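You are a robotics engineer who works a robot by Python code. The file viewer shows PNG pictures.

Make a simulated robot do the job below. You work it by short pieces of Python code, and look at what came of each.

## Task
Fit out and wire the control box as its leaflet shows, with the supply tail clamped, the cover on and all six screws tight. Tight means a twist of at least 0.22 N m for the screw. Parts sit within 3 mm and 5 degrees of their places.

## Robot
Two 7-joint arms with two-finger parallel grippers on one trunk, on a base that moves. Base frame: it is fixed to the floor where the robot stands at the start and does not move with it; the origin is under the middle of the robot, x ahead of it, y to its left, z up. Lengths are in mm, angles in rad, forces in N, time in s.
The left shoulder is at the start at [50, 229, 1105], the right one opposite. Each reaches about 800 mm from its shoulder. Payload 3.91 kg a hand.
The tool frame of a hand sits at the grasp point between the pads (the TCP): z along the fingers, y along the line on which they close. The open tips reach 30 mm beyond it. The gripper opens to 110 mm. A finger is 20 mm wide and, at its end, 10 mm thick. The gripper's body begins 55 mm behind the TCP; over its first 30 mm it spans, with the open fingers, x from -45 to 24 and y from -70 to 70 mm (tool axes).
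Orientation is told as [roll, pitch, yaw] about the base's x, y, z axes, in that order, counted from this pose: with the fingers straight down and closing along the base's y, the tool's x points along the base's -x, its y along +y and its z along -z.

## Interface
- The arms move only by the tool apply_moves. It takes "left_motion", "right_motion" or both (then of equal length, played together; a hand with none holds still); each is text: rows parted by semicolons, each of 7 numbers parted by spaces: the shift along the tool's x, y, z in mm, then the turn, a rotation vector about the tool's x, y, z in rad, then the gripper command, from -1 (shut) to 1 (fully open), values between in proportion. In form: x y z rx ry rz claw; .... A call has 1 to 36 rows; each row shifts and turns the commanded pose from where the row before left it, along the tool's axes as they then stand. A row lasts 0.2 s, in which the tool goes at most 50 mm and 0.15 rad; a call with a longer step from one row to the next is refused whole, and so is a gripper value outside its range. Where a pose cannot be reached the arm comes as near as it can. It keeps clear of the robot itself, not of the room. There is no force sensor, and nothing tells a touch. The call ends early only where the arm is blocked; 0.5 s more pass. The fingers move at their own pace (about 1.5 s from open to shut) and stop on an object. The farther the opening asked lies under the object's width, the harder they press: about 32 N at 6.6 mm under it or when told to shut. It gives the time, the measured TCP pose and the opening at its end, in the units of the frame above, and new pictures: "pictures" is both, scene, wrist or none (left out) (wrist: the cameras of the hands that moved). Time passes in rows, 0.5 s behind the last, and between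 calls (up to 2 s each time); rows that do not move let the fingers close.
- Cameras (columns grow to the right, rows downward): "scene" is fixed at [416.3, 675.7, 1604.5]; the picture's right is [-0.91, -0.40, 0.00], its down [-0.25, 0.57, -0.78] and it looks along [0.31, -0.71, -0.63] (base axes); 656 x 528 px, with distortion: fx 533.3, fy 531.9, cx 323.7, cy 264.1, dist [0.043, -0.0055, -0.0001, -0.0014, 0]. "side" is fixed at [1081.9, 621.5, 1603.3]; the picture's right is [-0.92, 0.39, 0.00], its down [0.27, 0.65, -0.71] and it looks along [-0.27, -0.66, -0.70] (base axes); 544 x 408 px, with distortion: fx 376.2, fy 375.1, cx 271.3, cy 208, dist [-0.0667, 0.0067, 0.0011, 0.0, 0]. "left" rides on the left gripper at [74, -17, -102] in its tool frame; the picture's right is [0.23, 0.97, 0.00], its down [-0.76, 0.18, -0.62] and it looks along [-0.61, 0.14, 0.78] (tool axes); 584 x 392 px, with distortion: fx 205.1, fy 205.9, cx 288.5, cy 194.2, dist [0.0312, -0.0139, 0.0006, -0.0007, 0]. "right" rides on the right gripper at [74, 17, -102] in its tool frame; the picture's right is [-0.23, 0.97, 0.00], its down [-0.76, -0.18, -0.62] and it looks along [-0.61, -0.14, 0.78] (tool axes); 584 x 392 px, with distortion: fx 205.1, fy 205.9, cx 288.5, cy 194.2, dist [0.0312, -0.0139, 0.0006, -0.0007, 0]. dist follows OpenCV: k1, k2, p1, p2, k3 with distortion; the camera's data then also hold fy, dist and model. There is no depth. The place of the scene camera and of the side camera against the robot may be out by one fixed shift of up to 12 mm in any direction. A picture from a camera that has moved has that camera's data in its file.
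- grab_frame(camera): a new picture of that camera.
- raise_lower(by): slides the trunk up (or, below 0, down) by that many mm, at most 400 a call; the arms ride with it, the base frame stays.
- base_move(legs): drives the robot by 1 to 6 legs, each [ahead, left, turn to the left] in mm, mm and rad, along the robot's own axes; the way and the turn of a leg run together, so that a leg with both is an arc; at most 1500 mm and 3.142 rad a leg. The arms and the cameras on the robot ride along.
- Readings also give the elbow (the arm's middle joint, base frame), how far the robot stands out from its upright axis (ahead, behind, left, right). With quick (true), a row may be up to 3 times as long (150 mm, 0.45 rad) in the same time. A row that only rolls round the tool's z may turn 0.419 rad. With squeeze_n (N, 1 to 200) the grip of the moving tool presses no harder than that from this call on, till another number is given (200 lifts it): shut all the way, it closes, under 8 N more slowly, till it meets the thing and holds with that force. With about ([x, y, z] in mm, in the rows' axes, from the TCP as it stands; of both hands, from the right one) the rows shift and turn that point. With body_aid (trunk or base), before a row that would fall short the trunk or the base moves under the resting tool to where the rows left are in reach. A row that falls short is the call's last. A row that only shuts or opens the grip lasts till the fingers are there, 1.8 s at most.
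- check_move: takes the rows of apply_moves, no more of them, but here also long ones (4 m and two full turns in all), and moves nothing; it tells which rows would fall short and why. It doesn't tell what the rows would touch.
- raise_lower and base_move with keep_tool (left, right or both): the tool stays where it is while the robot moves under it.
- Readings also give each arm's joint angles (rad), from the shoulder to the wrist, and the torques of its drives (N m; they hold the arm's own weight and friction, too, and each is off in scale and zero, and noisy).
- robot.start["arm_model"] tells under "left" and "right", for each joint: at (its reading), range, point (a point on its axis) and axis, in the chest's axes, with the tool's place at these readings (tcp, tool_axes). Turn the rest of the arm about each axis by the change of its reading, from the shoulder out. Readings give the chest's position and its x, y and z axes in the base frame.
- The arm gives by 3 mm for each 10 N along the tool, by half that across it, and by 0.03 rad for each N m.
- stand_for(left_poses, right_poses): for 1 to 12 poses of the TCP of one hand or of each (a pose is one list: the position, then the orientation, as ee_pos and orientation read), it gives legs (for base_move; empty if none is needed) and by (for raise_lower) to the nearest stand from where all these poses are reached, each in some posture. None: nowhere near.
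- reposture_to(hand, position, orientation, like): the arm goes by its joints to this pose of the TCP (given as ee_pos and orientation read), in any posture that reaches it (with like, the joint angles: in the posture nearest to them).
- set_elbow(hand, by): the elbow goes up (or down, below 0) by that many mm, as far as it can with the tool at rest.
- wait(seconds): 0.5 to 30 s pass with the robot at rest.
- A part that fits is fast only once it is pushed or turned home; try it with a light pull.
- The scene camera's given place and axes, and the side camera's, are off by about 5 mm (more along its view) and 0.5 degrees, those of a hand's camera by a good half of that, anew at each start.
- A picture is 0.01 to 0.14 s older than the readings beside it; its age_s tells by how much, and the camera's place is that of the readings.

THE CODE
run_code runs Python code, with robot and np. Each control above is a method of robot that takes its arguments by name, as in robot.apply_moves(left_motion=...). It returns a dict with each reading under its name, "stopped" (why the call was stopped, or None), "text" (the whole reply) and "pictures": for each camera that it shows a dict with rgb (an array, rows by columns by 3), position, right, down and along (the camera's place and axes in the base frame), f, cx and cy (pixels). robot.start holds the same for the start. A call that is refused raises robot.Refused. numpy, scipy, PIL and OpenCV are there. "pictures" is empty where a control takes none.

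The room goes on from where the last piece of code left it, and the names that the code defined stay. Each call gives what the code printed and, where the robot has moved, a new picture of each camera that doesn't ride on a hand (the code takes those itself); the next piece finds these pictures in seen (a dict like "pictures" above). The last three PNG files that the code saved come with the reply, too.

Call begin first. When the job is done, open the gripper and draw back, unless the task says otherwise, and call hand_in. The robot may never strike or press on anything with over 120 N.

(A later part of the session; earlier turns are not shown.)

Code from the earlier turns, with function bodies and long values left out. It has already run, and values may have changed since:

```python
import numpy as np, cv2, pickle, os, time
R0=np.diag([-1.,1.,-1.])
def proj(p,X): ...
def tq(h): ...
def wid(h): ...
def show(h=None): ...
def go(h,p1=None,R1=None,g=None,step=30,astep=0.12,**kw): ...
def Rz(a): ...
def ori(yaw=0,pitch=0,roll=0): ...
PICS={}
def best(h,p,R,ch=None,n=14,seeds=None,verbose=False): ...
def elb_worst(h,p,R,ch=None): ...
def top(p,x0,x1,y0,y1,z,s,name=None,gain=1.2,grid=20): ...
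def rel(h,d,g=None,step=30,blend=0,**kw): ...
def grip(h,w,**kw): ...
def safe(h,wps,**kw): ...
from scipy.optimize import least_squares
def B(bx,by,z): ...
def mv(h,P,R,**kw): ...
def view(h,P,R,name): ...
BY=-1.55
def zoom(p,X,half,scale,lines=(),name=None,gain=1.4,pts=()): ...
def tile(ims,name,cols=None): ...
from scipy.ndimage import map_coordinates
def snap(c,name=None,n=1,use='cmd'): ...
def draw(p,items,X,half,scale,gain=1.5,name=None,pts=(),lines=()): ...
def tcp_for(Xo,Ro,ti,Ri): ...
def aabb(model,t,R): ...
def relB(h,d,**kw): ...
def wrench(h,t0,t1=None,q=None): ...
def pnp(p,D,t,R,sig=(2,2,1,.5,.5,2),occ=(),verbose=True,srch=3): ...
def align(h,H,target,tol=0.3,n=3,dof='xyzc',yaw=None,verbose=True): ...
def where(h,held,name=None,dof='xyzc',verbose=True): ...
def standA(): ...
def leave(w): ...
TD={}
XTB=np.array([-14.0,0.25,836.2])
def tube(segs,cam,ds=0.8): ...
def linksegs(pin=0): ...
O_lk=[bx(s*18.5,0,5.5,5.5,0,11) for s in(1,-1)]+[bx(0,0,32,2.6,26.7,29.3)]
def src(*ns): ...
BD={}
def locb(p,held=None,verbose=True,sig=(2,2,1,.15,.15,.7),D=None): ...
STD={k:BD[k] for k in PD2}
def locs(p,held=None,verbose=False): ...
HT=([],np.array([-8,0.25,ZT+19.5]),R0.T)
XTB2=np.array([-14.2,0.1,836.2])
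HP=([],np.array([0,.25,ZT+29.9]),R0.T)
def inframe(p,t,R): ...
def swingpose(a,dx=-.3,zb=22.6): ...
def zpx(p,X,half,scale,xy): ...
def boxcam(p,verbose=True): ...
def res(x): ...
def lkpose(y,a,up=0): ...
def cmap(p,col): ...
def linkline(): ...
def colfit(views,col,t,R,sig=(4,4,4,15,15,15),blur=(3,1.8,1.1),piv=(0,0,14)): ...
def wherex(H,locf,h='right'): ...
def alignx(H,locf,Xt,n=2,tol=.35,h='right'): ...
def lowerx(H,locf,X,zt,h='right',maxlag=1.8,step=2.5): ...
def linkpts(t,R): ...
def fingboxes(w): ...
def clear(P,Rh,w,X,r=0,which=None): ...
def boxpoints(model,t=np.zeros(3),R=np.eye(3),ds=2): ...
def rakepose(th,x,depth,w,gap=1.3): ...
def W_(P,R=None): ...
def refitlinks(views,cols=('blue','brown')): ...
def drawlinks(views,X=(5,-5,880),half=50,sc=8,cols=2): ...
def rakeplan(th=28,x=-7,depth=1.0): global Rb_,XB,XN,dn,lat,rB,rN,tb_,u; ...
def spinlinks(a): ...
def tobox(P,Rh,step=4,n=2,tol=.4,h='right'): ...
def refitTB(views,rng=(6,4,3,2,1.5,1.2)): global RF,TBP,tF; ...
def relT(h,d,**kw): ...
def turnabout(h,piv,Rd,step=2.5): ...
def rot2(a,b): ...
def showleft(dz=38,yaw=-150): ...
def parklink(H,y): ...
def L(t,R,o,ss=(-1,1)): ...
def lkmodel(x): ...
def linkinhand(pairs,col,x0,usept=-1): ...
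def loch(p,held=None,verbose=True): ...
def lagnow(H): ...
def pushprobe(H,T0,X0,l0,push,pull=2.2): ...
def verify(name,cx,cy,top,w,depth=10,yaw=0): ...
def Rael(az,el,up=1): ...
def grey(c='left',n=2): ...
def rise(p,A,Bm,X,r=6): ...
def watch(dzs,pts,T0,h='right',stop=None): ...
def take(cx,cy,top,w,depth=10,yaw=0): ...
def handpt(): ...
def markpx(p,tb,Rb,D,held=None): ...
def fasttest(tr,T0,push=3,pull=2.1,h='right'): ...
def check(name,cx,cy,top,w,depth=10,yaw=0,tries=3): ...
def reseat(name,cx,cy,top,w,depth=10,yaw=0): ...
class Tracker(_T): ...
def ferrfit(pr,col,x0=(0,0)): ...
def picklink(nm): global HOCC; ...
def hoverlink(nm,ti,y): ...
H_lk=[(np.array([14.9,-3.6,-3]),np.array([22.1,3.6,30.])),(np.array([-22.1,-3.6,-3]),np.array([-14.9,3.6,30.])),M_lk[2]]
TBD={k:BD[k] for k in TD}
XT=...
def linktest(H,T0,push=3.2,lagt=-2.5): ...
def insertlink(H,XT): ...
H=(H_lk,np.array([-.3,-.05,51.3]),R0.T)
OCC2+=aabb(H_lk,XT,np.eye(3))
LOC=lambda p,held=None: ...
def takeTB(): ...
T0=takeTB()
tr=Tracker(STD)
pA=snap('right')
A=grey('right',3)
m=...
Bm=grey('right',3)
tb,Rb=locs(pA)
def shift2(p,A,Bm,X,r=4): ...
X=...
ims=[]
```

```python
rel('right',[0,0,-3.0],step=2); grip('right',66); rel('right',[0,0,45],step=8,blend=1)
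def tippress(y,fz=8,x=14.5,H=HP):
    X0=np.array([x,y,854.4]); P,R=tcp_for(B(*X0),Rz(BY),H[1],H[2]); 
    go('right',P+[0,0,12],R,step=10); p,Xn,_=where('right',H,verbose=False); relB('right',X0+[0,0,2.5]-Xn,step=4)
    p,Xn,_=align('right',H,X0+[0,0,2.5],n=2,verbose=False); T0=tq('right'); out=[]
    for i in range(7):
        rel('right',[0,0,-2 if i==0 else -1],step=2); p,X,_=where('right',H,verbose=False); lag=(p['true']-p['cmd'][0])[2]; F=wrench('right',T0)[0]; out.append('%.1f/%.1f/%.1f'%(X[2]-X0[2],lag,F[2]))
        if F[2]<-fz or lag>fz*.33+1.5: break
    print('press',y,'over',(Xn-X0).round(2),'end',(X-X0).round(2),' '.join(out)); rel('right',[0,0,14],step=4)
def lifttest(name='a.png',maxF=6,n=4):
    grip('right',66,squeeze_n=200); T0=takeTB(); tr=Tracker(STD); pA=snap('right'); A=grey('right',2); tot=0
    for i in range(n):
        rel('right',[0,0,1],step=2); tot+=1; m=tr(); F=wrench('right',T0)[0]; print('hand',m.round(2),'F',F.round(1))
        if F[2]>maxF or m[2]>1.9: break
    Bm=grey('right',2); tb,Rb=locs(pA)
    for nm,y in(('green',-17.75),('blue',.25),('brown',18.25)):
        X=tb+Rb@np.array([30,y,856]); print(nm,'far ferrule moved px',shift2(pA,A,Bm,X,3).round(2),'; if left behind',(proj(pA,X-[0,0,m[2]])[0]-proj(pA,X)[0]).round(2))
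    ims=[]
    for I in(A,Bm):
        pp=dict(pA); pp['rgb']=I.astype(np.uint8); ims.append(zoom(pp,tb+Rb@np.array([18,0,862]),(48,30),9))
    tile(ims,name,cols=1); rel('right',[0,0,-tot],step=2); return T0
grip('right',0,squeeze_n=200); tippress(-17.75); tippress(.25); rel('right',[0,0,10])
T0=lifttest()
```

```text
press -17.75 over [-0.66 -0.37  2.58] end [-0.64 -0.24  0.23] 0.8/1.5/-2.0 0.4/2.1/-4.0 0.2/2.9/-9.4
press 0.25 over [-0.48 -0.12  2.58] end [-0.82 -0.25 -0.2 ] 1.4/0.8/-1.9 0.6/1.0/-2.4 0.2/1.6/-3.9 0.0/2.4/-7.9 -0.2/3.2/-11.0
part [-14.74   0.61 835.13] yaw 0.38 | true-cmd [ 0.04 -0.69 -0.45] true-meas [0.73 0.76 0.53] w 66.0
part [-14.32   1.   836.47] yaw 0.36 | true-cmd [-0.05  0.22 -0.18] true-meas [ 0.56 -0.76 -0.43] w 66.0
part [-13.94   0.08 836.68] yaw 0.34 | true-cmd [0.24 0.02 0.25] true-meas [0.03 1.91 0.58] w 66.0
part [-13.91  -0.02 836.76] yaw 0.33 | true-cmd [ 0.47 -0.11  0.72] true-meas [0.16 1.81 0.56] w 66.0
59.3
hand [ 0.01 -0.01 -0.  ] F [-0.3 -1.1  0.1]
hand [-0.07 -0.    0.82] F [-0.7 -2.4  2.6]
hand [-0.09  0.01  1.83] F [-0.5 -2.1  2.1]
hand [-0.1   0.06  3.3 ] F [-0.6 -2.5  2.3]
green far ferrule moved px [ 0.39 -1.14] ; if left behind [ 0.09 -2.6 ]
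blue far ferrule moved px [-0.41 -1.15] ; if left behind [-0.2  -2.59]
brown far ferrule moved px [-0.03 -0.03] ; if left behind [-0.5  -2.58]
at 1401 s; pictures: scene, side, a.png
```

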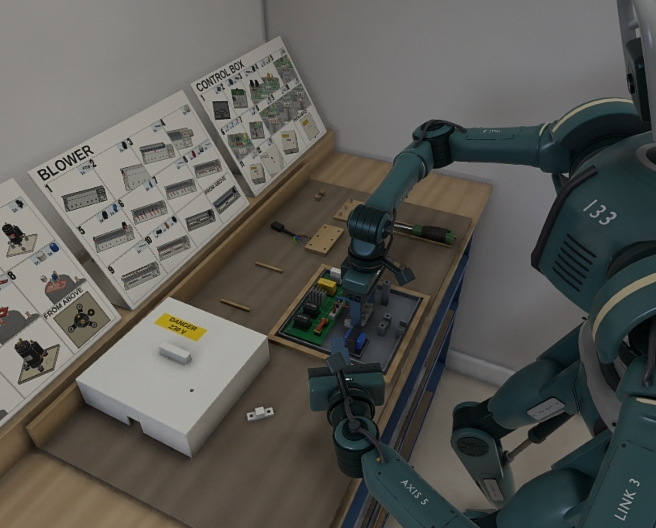

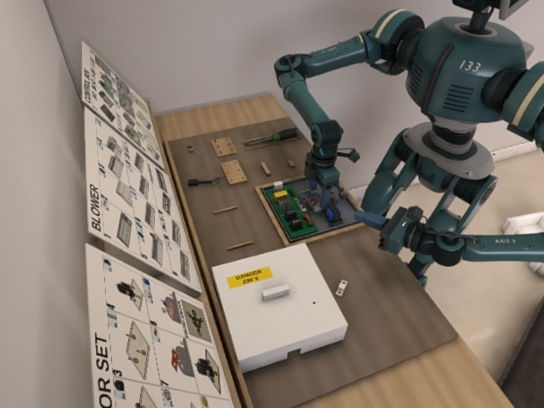

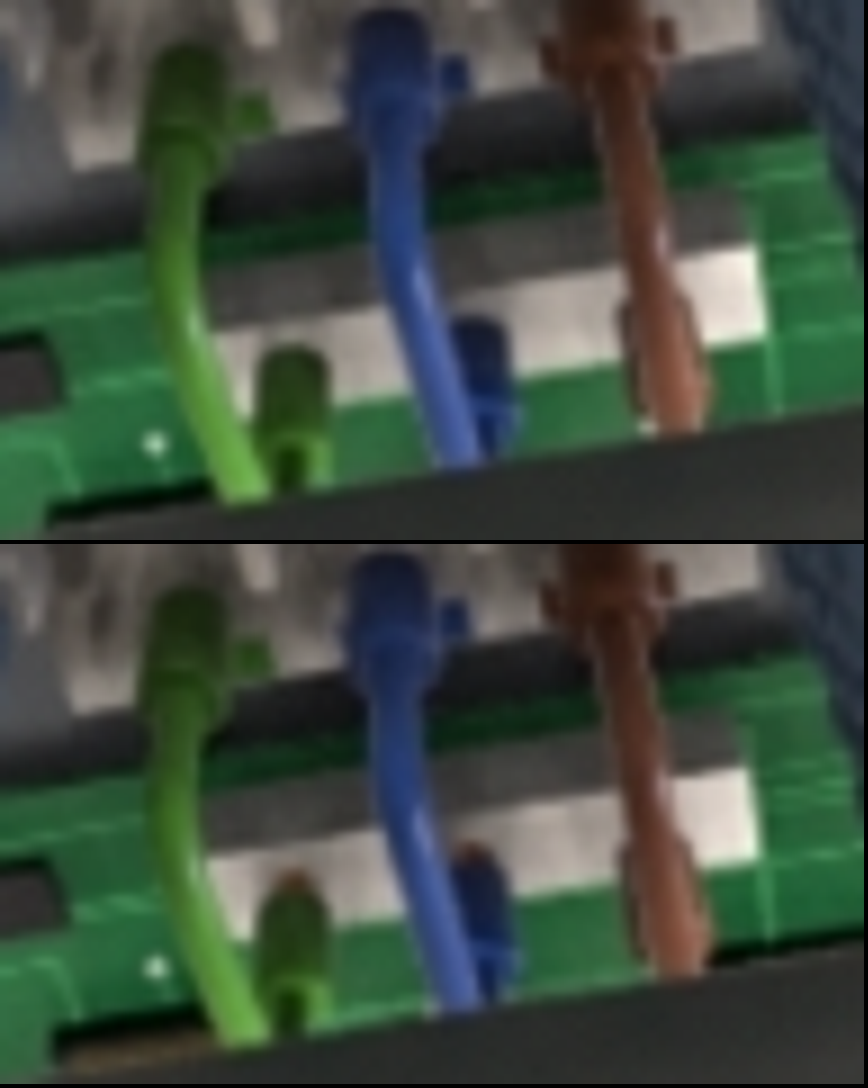

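```python
ok=fasttest(Tracker(STD),T0,push=3.5,pull=2.3)
grip('right',66,squeeze_n=200); rel('right',[0,0,45],step=8,blend=1)
if ok:
    grip('right',0); tippress(-17.75,7); tippress(.25,7); tippress(18.25,7); rel('right',[0,0,10])
    grip('right',66); T0=takeTB(); ok=fasttest(Tracker(STD),T0,push=0.01,pull=2.4); print('lag',lagnow(HT))
    grip('right',66,squeeze_n=200); rel('right',[0,0,45],step=8,blend=1)
```

```text
3 marks; push moved [ 0.32  0.27 -0.75] F -11.7; pull: -0.20 -4.5 | -0.28 -2.3 | -0.17 0.8 | -0.16 3.8 FAST
press -17.75 over [-0.27 -0.22  2.23] end [ 0.06 -0.42 -0.03] 1.0/0.6/-2.5 0.1/0.8/-4.7 -0.0/1.6/-8.2
press 0.25 over [ 0.2  -0.28  2.62] end [0.34 0.24 0.06] 0.6/0.7/-2.4 0.4/1.5/-3.9 0.1/2.2/-10.0
press 18.25 over [-0.06  0.53  1.88] end [0.68 0.57 0.32] 0.9/0.9/-2.1 0.6/1.5/-3.4 0.5/2.4/-6.7 0.3/3.3/-9.4
part [-13.46   1.22 835.28] yaw 0.15 | true-cmd [ 1.98  0.34 -0.08] true-meas [ 0.42  1.6  -0.23] w 66.7
part [-15.04   0.22 835.88] yaw 0.20 | true-cmd [ 1.15  0.48 -0.4 ] true-meas [ 1.62 -0.06 -0.83] w 66.7
part [-15.15   0.1  836.16] yaw 0.16 | true-cmd [ 0.38  0.48 -0.37] true-meas [ 1.41 -0.08 -0.64] w 66.7
part [-14.42  -0.11 836.76] yaw 0.20 | true-cmd [0.34 0.27 0.19] true-meas [-0.86  1.39 -0.65] w 66.7
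59.6
   3 marks; push moved [ 0.02 -0.01  0.01] F -0.2; pull: -0.02 -0.5 | -0.02 3.6 | 2.55 -1.5 LOOSE
lag 0.7868340400680154
at 1437 s; pictures: scene, side
```

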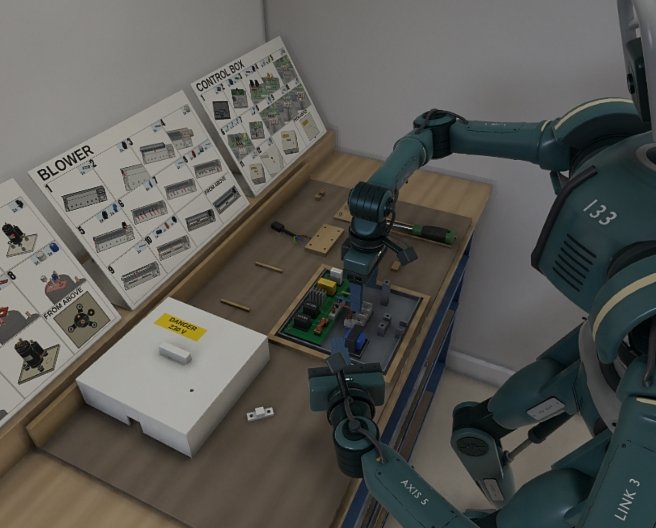

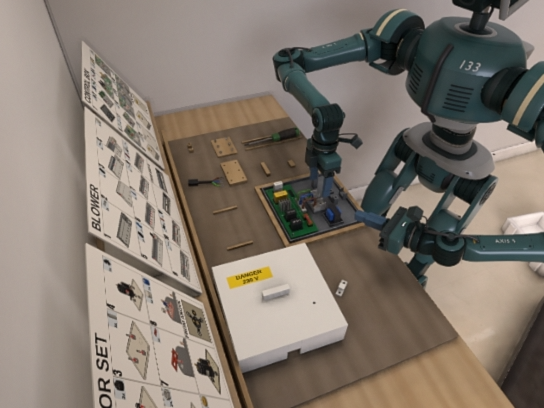

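```python
T0=lifttest()
def fasttest(tr,T0,push=3,pull=2.4,h='right',Fok=3.4):
    rel(h,[0,0,-push],step=2); a=tr(); Fp=wrench(h,T0)[0][2]; rel(h,[0,0,push+min(0,a[2])-.5],step=2); out=[(tr()[2]-a[2],wrench(h,T0)[0][2])]; tot=0
    while tot<pull+.4:
        rel(h,[0,0,.5],step=2); tot+=.5; out.append((tr()[2]-a[2],wrench(h,T0)[0][2]))
        if out[-1][0]>.8 or (out[-1][1]>Fok and tot>1.4): break
    ok=out[-1][0]<.4; print('   %d marks; push moved'%len(tr.ob),a.round(2),'F %.1f; pull:'%Fp,' | '.join('%.2f %.1f'%x for x in out),'FAST' if ok else 'LOOSE')
    rel(h,[0,0,-tot-(0 if ok else .7)],step=2); return ok
ok=fasttest(Tracker(STD),T0,push=3.5)
grip('right',66,squeeze_n=200); rel('right',[0,0,45],step=8,blend=1)
```

```text
part [-14.77   0.09 836.37] yaw 0.23 | true-cmd [1.36 0.3  0.23] true-meas [0.37 0.63 0.77] w 65.7
part [-14.6   -0.37 836.12] yaw 0.27 | true-cmd [ 0.94 -0.17  0.15] true-meas [-0.58  0.76  0.63] w 65.7
part [-13.85  -0.65 836.16] yaw 0.26 | true-cmd [ 1.26 -0.9   0.11] true-meas [-1.04  1.1  -1.55] w 65.7
part [-13.95   0.41 836.25] yaw 0.28 | true-cmd [ 1.52 -0.4   0.18] true-meas [-0.13  0.6  -0.25] w 65.7
59.5
hand [-0.6  -0.28  0.26] F [-1.3 -1.3  1.9]
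hand [-0.61 -0.48  2.16] F [-0.6 -0.8  1.8]
green far ferrule moved px [ 0.   -0.71] ; if left behind [ 0.06 -1.71]
blue far ferrule moved px [-0.44 -1.32] ; if left behind [-0.13 -1.7 ]
brown far ferrule moved px [-0.23 -1.17] ; if left behind [-0.33 -1.7 ]
   3 marks; push moved [ 0.27  0.28 -0.66] F -8.4; pull: -0.06 -0.7 | -0.05 -3.0 | -0.05 1.3 | -0.04 0.0 | -0.06 4.5 FAST
at 1451 s; pictures: scene, side, a.png
```

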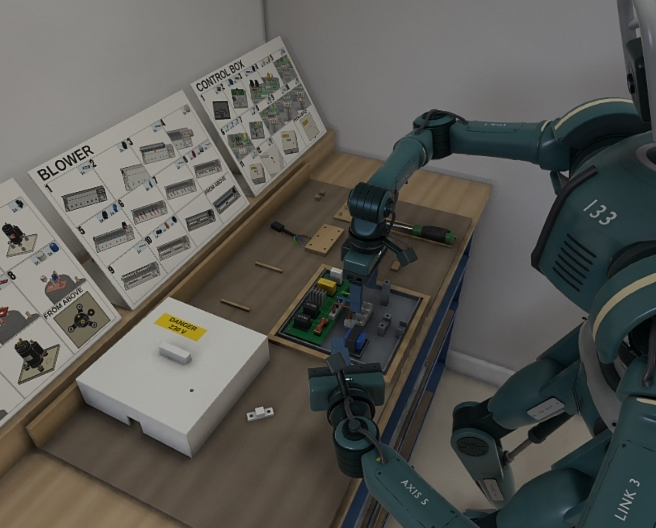

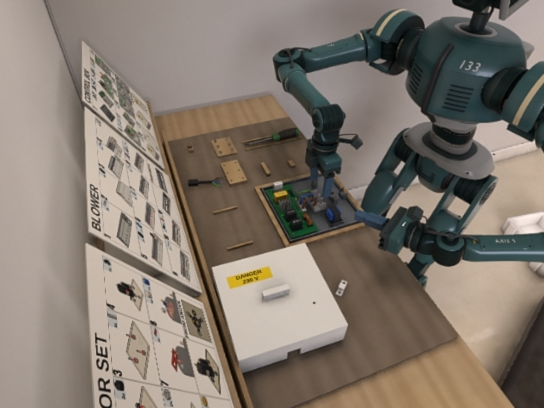

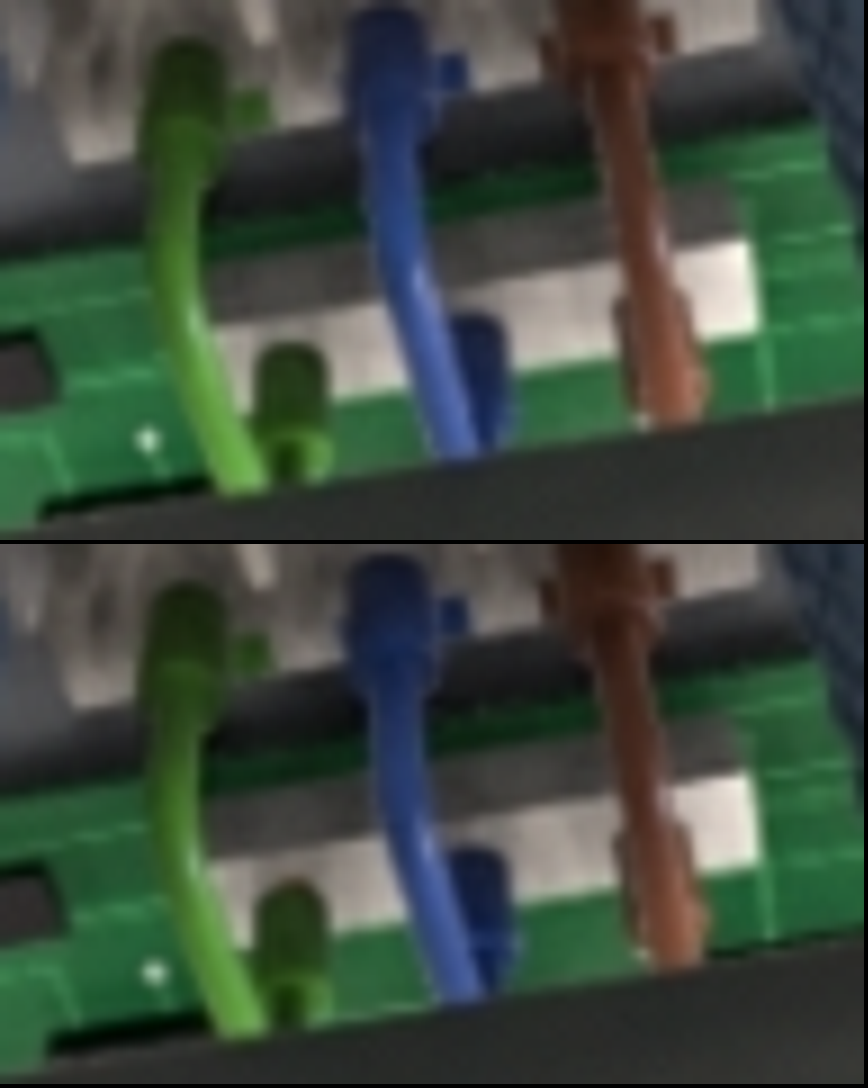

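```python
grip('right',0,squeeze_n=200); tippress(-17.75,9.5); tippress(.25,9.5); tippress(18.25,9.5); rel('right',[0,0,15]); grip('right',70)
p=view('right',B(14.5,-30,945),ori(-91.55,0,0),'lk2'); q=boxcam(p)
it=[]
for col,y in(('green',-17.75),('blue',.25),('brown',18.25)):
    t,R=colfit([q],col,np.array([14.5,y,854.4]),np.eye(3),sig=(1,.3,1,3,3,3)); it.append((O_lk,np.array([14.5,y,854.4]),np.eye(3),tube(linksegs(0),q['position']-t)))
t,R=pnp(q,TD,XTB,np.eye(3),sig=(1,1,.5,.5,.5,1)); print(t)
tile([draw(q,it,[14.5,0,865],(70,55),6),zoom(q,[0,0,850],(150,95),3)],'a.png')
```

```text
press -17.75 over [ 0.08 -0.35  2.02] end [ 0.75 -0.   -0.07] 0.4/1.1/-1.1 0.2/1.9/-3.2 0.1/2.8/-8.1 -0.1/3.6/-7.6 -0.1/4.6/-10.8
press 0.25 over [-0.02 -0.64  2.64] end [ 0.75 -0.41  0.2 ] 1.2/1.2/-0.3 0.3/1.4/-0.4 0.6/2.7/-5.1 0.3/3.4/-6.8 0.2/4.3/-10.4
press 18.25 over [0.17 0.14 2.59] end [ 0.61 -0.06 -0.02] 1.6/0.9/-2.1 0.6/0.9/-1.8 0.2/1.6/-5.0 0.2/2.5/-9.2 -0.0/3.3/-8.6 -0.0/4.3/-12.7
right [694.3, -82.9, 945.5] [0.004, -0.003, -1.596] w 70.8 q [1.31, 0.59, -1.4, 1.76, -1.78, 1.64, -0.17] elb [614.9, -373.0, 1118.7]
pnp 8 marks, shift [-1.11 -0.56  0.38  0.03  0.02  0.06] max res 0.31 []
green shift [ 0.28 -0.52  1.35 -3.09  1.19 -0.99] score 0.81
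blue shift [ 0.6  -0.57  0.91 -3.72  1.37  1.18] score 0.85
brown shift [ 0.27 -0.6   0.4  -1.15 -0.28  0.68] score 0.85
pnp 4 marks, shift [ 0.01  0.06 -0.2   0.03  0.05 -0.07] max res 1.42 ['w2']
[-14.00782742   0.32523435 835.99906557]
at 1475 s; pictures: scene, side, a.png
```

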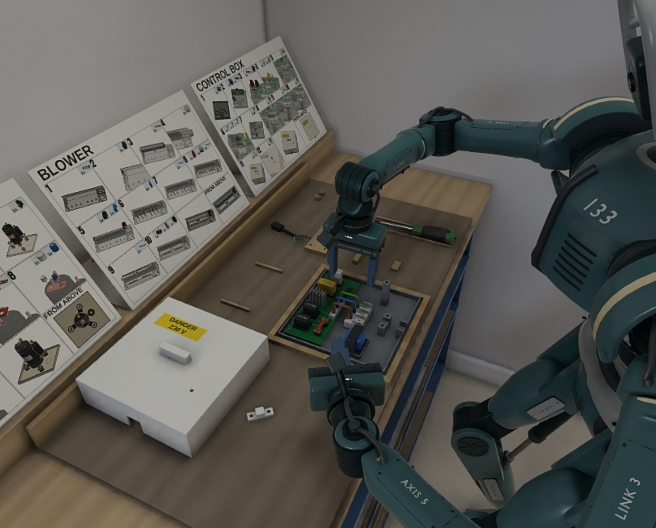

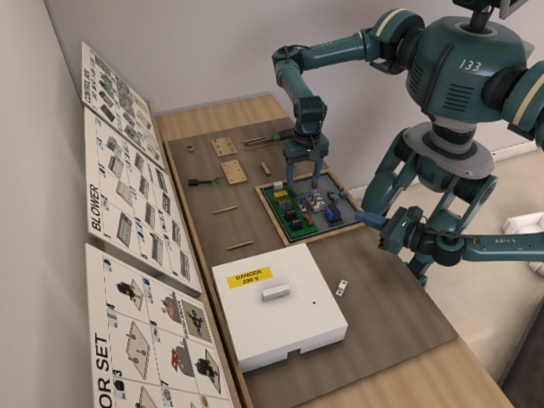

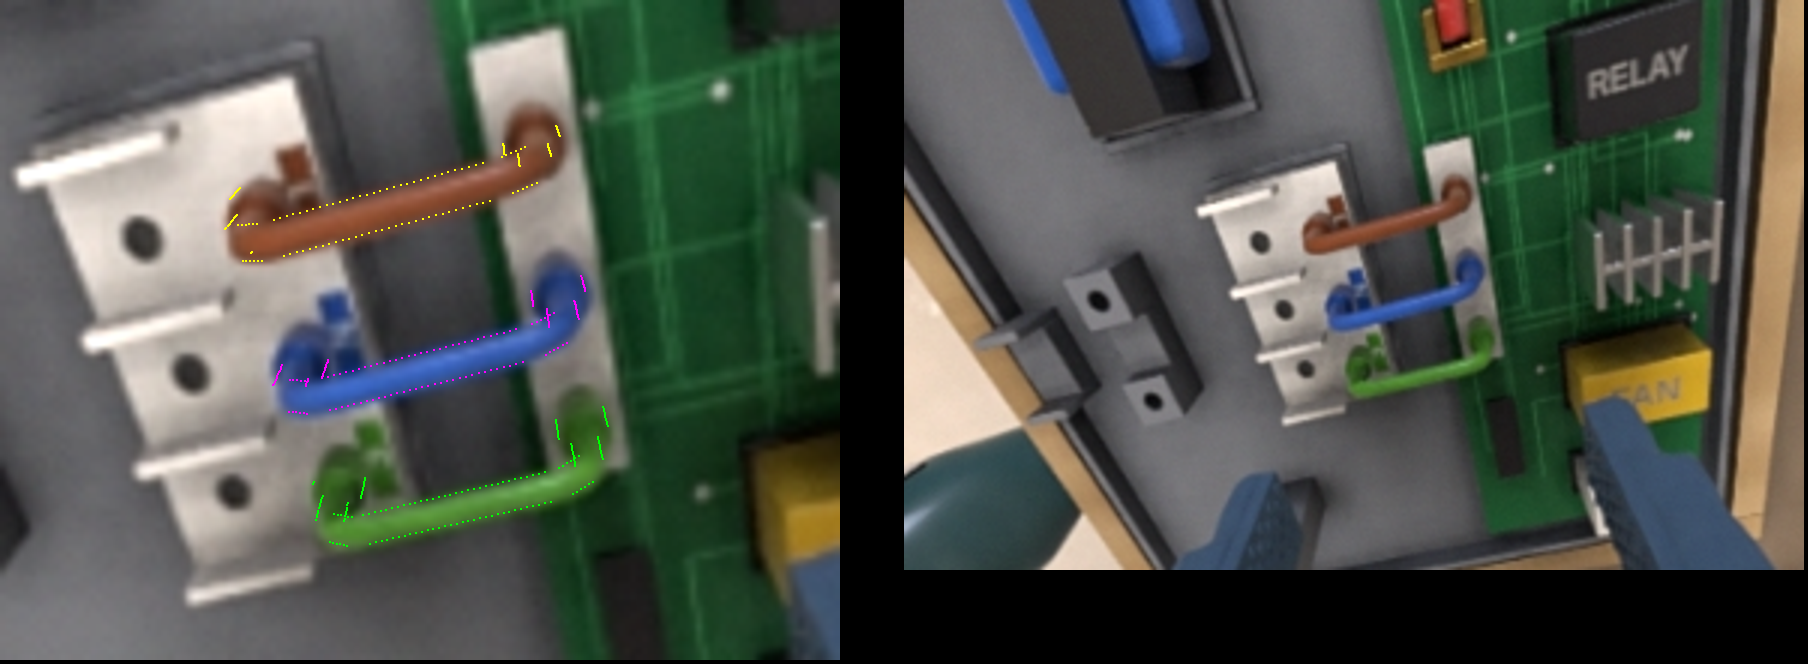

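```python
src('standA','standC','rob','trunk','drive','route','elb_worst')
r=safe('left',[(np.array([590,230,1050.]),Rael(-60,8)),(np.array([563.5,320,1108.]),ori(120))]); r=mv('left',[563.5,320,1108],ori(34)); grip('left',110); show('left')
for P,yw in(((950,-274,868),165),((950,-274,868),-15),((968,-278,868),165),((968,-278,868),-15)):
    b=best('right',np.array(P,float),ori(yw)); print(P,yw,np.round(b[0],2),round(b[1],1),round(b[2],2))
tile([top(PICS[n],860,1020,-320,-220,840,5.5) for n in('s3','s4','t1','t2') if n in PICS],'a.png',cols=2)
```

```text
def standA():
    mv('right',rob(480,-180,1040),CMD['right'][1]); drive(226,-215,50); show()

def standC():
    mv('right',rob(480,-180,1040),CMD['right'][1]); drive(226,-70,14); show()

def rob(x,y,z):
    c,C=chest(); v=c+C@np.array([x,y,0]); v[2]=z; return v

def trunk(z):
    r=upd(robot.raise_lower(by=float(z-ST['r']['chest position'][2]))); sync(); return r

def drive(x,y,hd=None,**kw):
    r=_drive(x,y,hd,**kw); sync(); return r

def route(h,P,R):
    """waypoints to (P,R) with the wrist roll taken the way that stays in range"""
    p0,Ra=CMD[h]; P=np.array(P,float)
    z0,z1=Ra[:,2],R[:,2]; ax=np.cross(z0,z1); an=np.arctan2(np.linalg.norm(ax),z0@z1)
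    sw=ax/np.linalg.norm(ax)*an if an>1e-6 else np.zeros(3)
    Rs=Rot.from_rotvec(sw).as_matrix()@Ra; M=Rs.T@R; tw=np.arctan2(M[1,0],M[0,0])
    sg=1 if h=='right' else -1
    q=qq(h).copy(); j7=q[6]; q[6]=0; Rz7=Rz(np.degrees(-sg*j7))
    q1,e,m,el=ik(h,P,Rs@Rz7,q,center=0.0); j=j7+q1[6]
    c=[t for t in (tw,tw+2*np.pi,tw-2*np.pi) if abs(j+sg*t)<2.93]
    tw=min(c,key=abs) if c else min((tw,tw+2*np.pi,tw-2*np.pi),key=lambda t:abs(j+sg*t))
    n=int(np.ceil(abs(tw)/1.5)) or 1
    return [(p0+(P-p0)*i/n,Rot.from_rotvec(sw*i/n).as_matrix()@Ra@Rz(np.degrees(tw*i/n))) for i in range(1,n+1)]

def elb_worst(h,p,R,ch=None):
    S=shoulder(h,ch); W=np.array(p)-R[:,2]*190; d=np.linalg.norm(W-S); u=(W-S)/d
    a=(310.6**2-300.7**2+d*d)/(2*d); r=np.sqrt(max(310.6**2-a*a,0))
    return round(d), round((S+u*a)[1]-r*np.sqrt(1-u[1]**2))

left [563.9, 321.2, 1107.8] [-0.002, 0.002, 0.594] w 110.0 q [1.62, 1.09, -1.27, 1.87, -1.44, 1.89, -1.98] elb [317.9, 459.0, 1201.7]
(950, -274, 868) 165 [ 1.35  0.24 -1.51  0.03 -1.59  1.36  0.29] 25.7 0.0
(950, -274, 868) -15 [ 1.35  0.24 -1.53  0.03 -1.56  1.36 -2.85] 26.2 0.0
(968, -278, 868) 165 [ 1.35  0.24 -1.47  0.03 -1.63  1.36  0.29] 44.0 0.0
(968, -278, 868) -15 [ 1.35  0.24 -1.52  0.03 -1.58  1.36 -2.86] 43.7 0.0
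at 1484 s; pictures: scene, side, a.png
```

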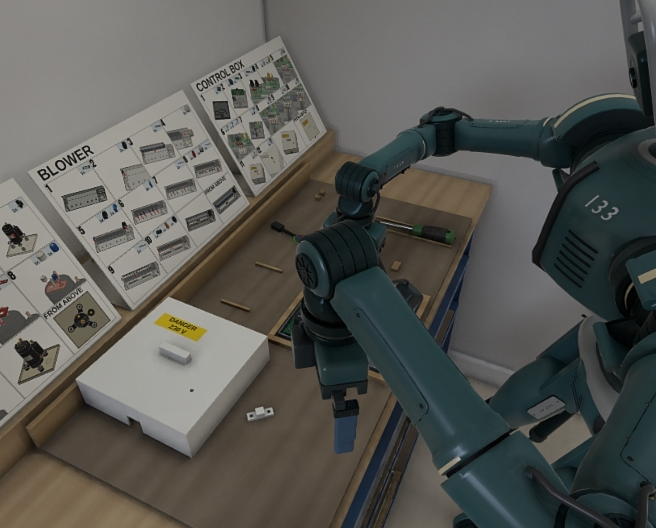

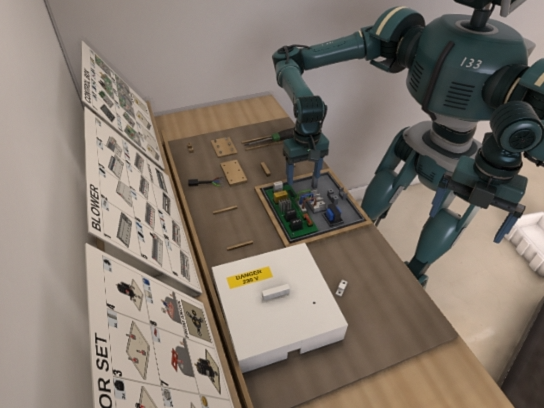

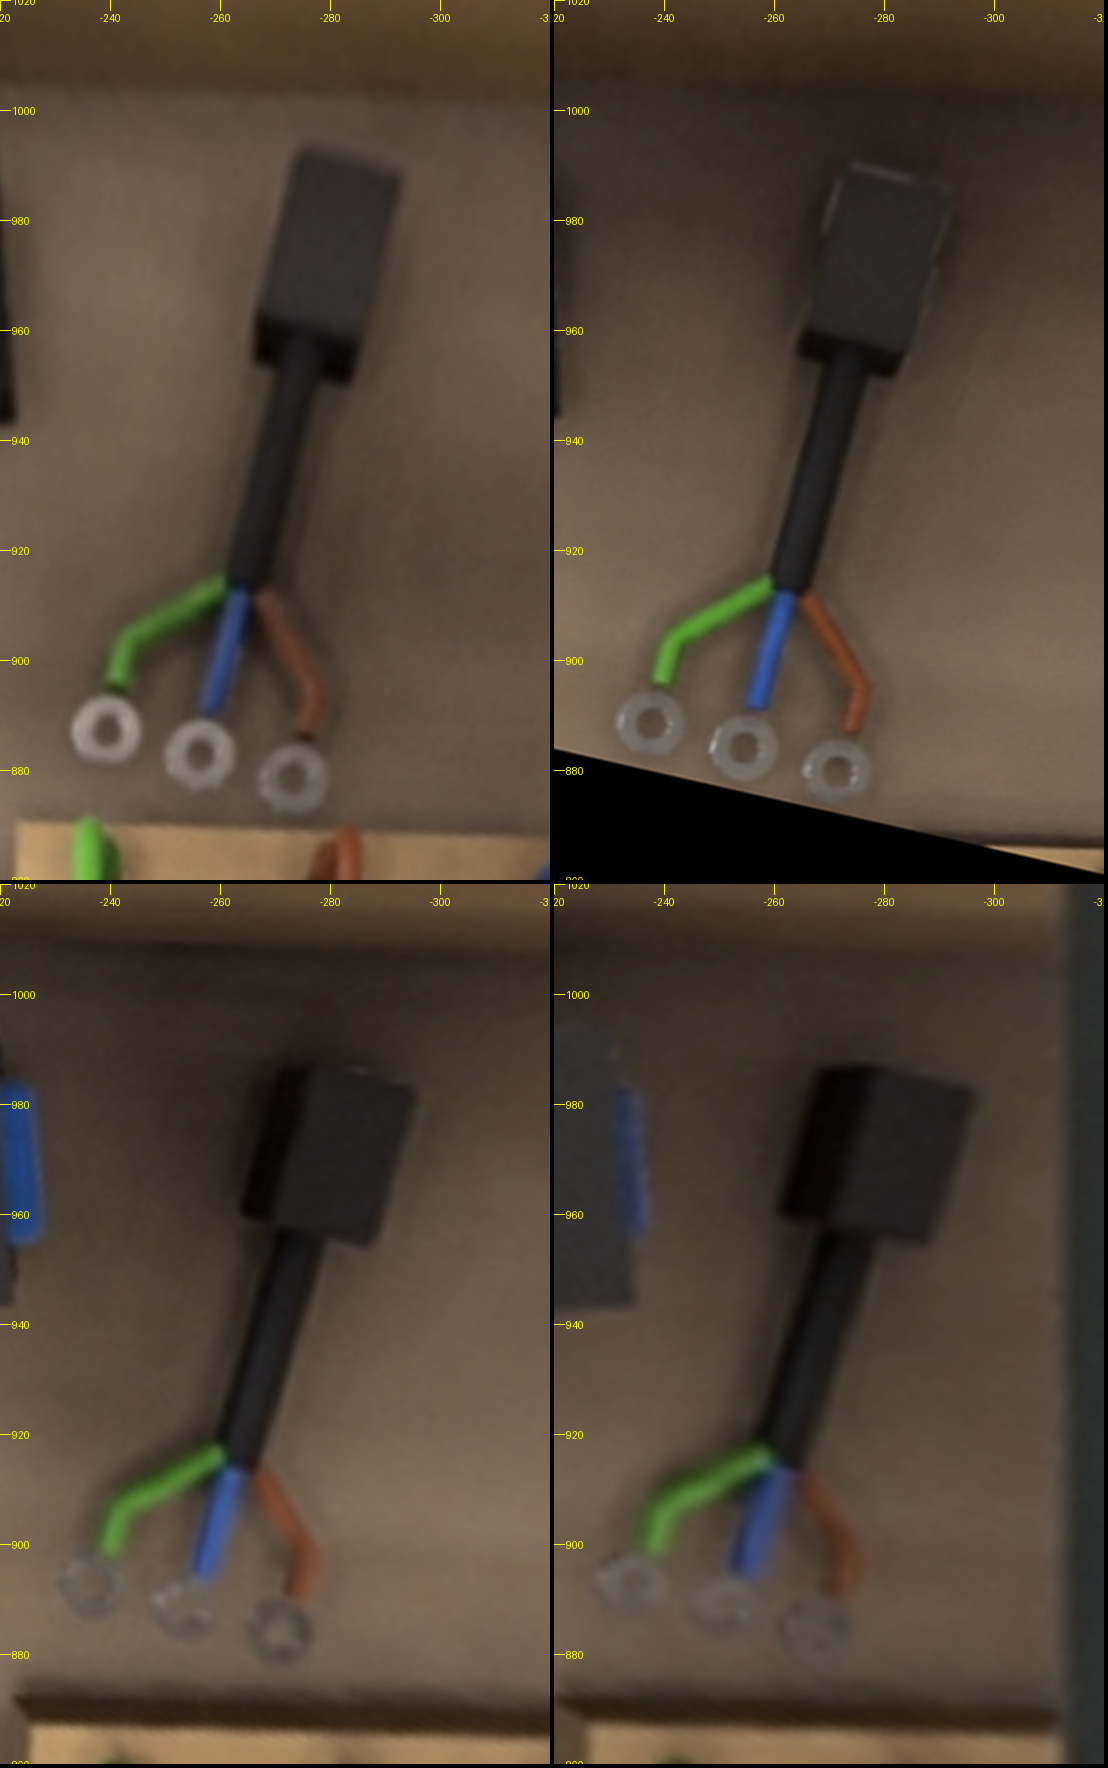

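```python
standA()
TV_=[]
for P,yw,pit in(((935,-268,915),-15,0),((935,-262,915),-195,0),((935,-285,915),-105,0),((940,-250,915),-285,0)):
    P=np.array(P,float); R=ori(yw,pit); b=best('right',P,R); print(yw,np.round(b[0],2),round(b[1],1),round(b[2],2),elb_worst('right',P,R))
```

```text
left [265.5, 299.4, 1107.5] [-0.001, 0.002, 1.233] w 110.0 q [1.62, 1.09, -1.27, 1.87, -1.44, 1.88, -1.98] elb [-14.8, 262.6, 1204.3]
right [675.0, 37.6, 1038.4] [0.003, -0.002, -0.954] w 70.8 q [1.45, 0.69, -1.28, 1.69, -1.64, 1.8, -0.34] elb [735.6, -249.0, 1164.5]
t 1489.1 base [230.8, -214.6, 0.88] chest [227.9, -215.5, 1189.2] out [541.0, 295.0, 562.0, 481.0]
-15 [ 1.03  1.38 -1.18  1.3  -1.63  1.4  -2.1 ] 0.0 0.6 (509, -463)
-195 [ 1.04  1.37 -1.19  1.3  -1.63  1.41  1.06] 0.0 0.6 (510, -459)
-105 [ 0.95  1.42 -1.11  1.31 -1.62  1.4  -0.55] 0.0 0.61 (508, -474)
-285 [ 1.04  1.32 -1.17  1.26 -1.66  1.43  2.63] 0.0 0.38 (516, -448)
at 1489 s; pictures: scene, side
```

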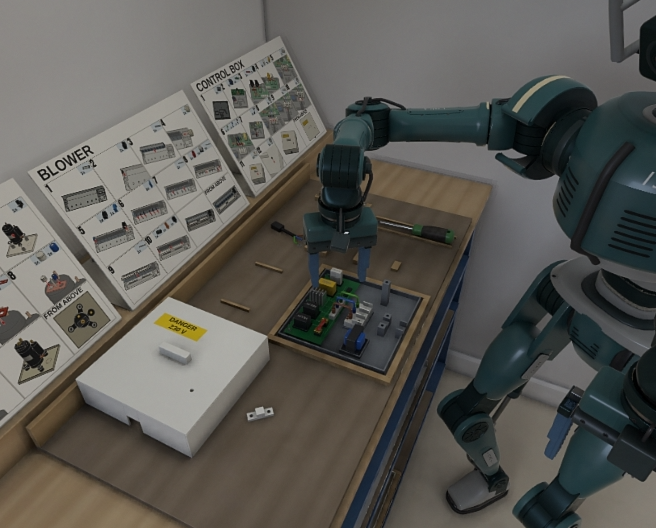

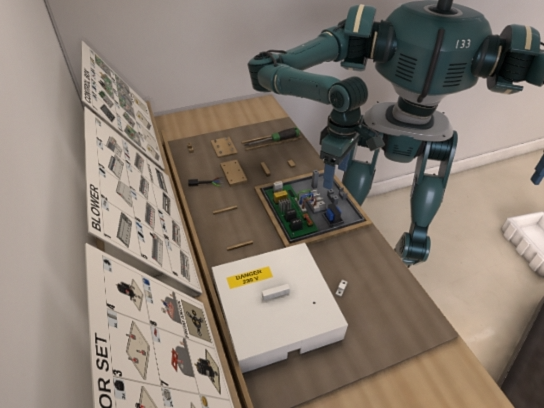

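```python
grip('right',90)
TV_=[]
r=mv('right',[850,-200,1000],ori(-15))
for i,(P,yw,pit) in enumerate((((940,-270,915),-15,0),((925,-280,915),-105,0),((925,-262,915),-105,-38),((905,-255,915),-195,0))):
    if yw==-105: grip('right',70)
    p=view('right',np.array(P,float),ori(yw,pit),'ta%d'%i); TV_.append(p); print(p['position'].round(),p['along'].round(2))
tile([zoom(p,[930,-268,838],(85,75),5,gain=1.8) for p in TV_],'a.png',cols=2)
```

```text
right [939.0, -269.3, 913.3] [0.003, 0.001, -0.265] w 90.6 q [1.11, 1.38, -1.28, 1.28, -1.61, 1.39, -2.11] elb [714.1, -459.7, 1160.2]
[ 875. -235. 1015.] [ 0.55 -0.29 -0.78]
right [924.5, -279.2, 917.3] [0.001, 0.0, -1.834] w 70.2 q [1.13, 1.44, -1.34, 1.37, -1.59, 1.37, -0.51] elb [705.2, -478.4, 1168.1]
[ 959. -215. 1017.] [-0.29 -0.55 -0.78]
right [925.1, -261.5, 917.1] [0.002, 0.665, -1.832] w 70.2 q [1.0, 1.66, -1.46, 1.48, -0.82, 0.66, -1.06] elb [671.9, -526.8, 1194.9]
[ 939. -272. 1039.] [-0.13  0.04 -0.99]
right [904.7, -253.8, 916.9] [0.002, 0.004, 2.883] w 70.2 q [1.02, 1.42, -1.2, 1.46, -1.63, 1.39, 1.16] elb [705.4, -473.0, 1163.1]
[ 969. -289. 1017.] [-0.55  0.29 -0.78]
at 1503 s; pictures: scene, side, a.png
```

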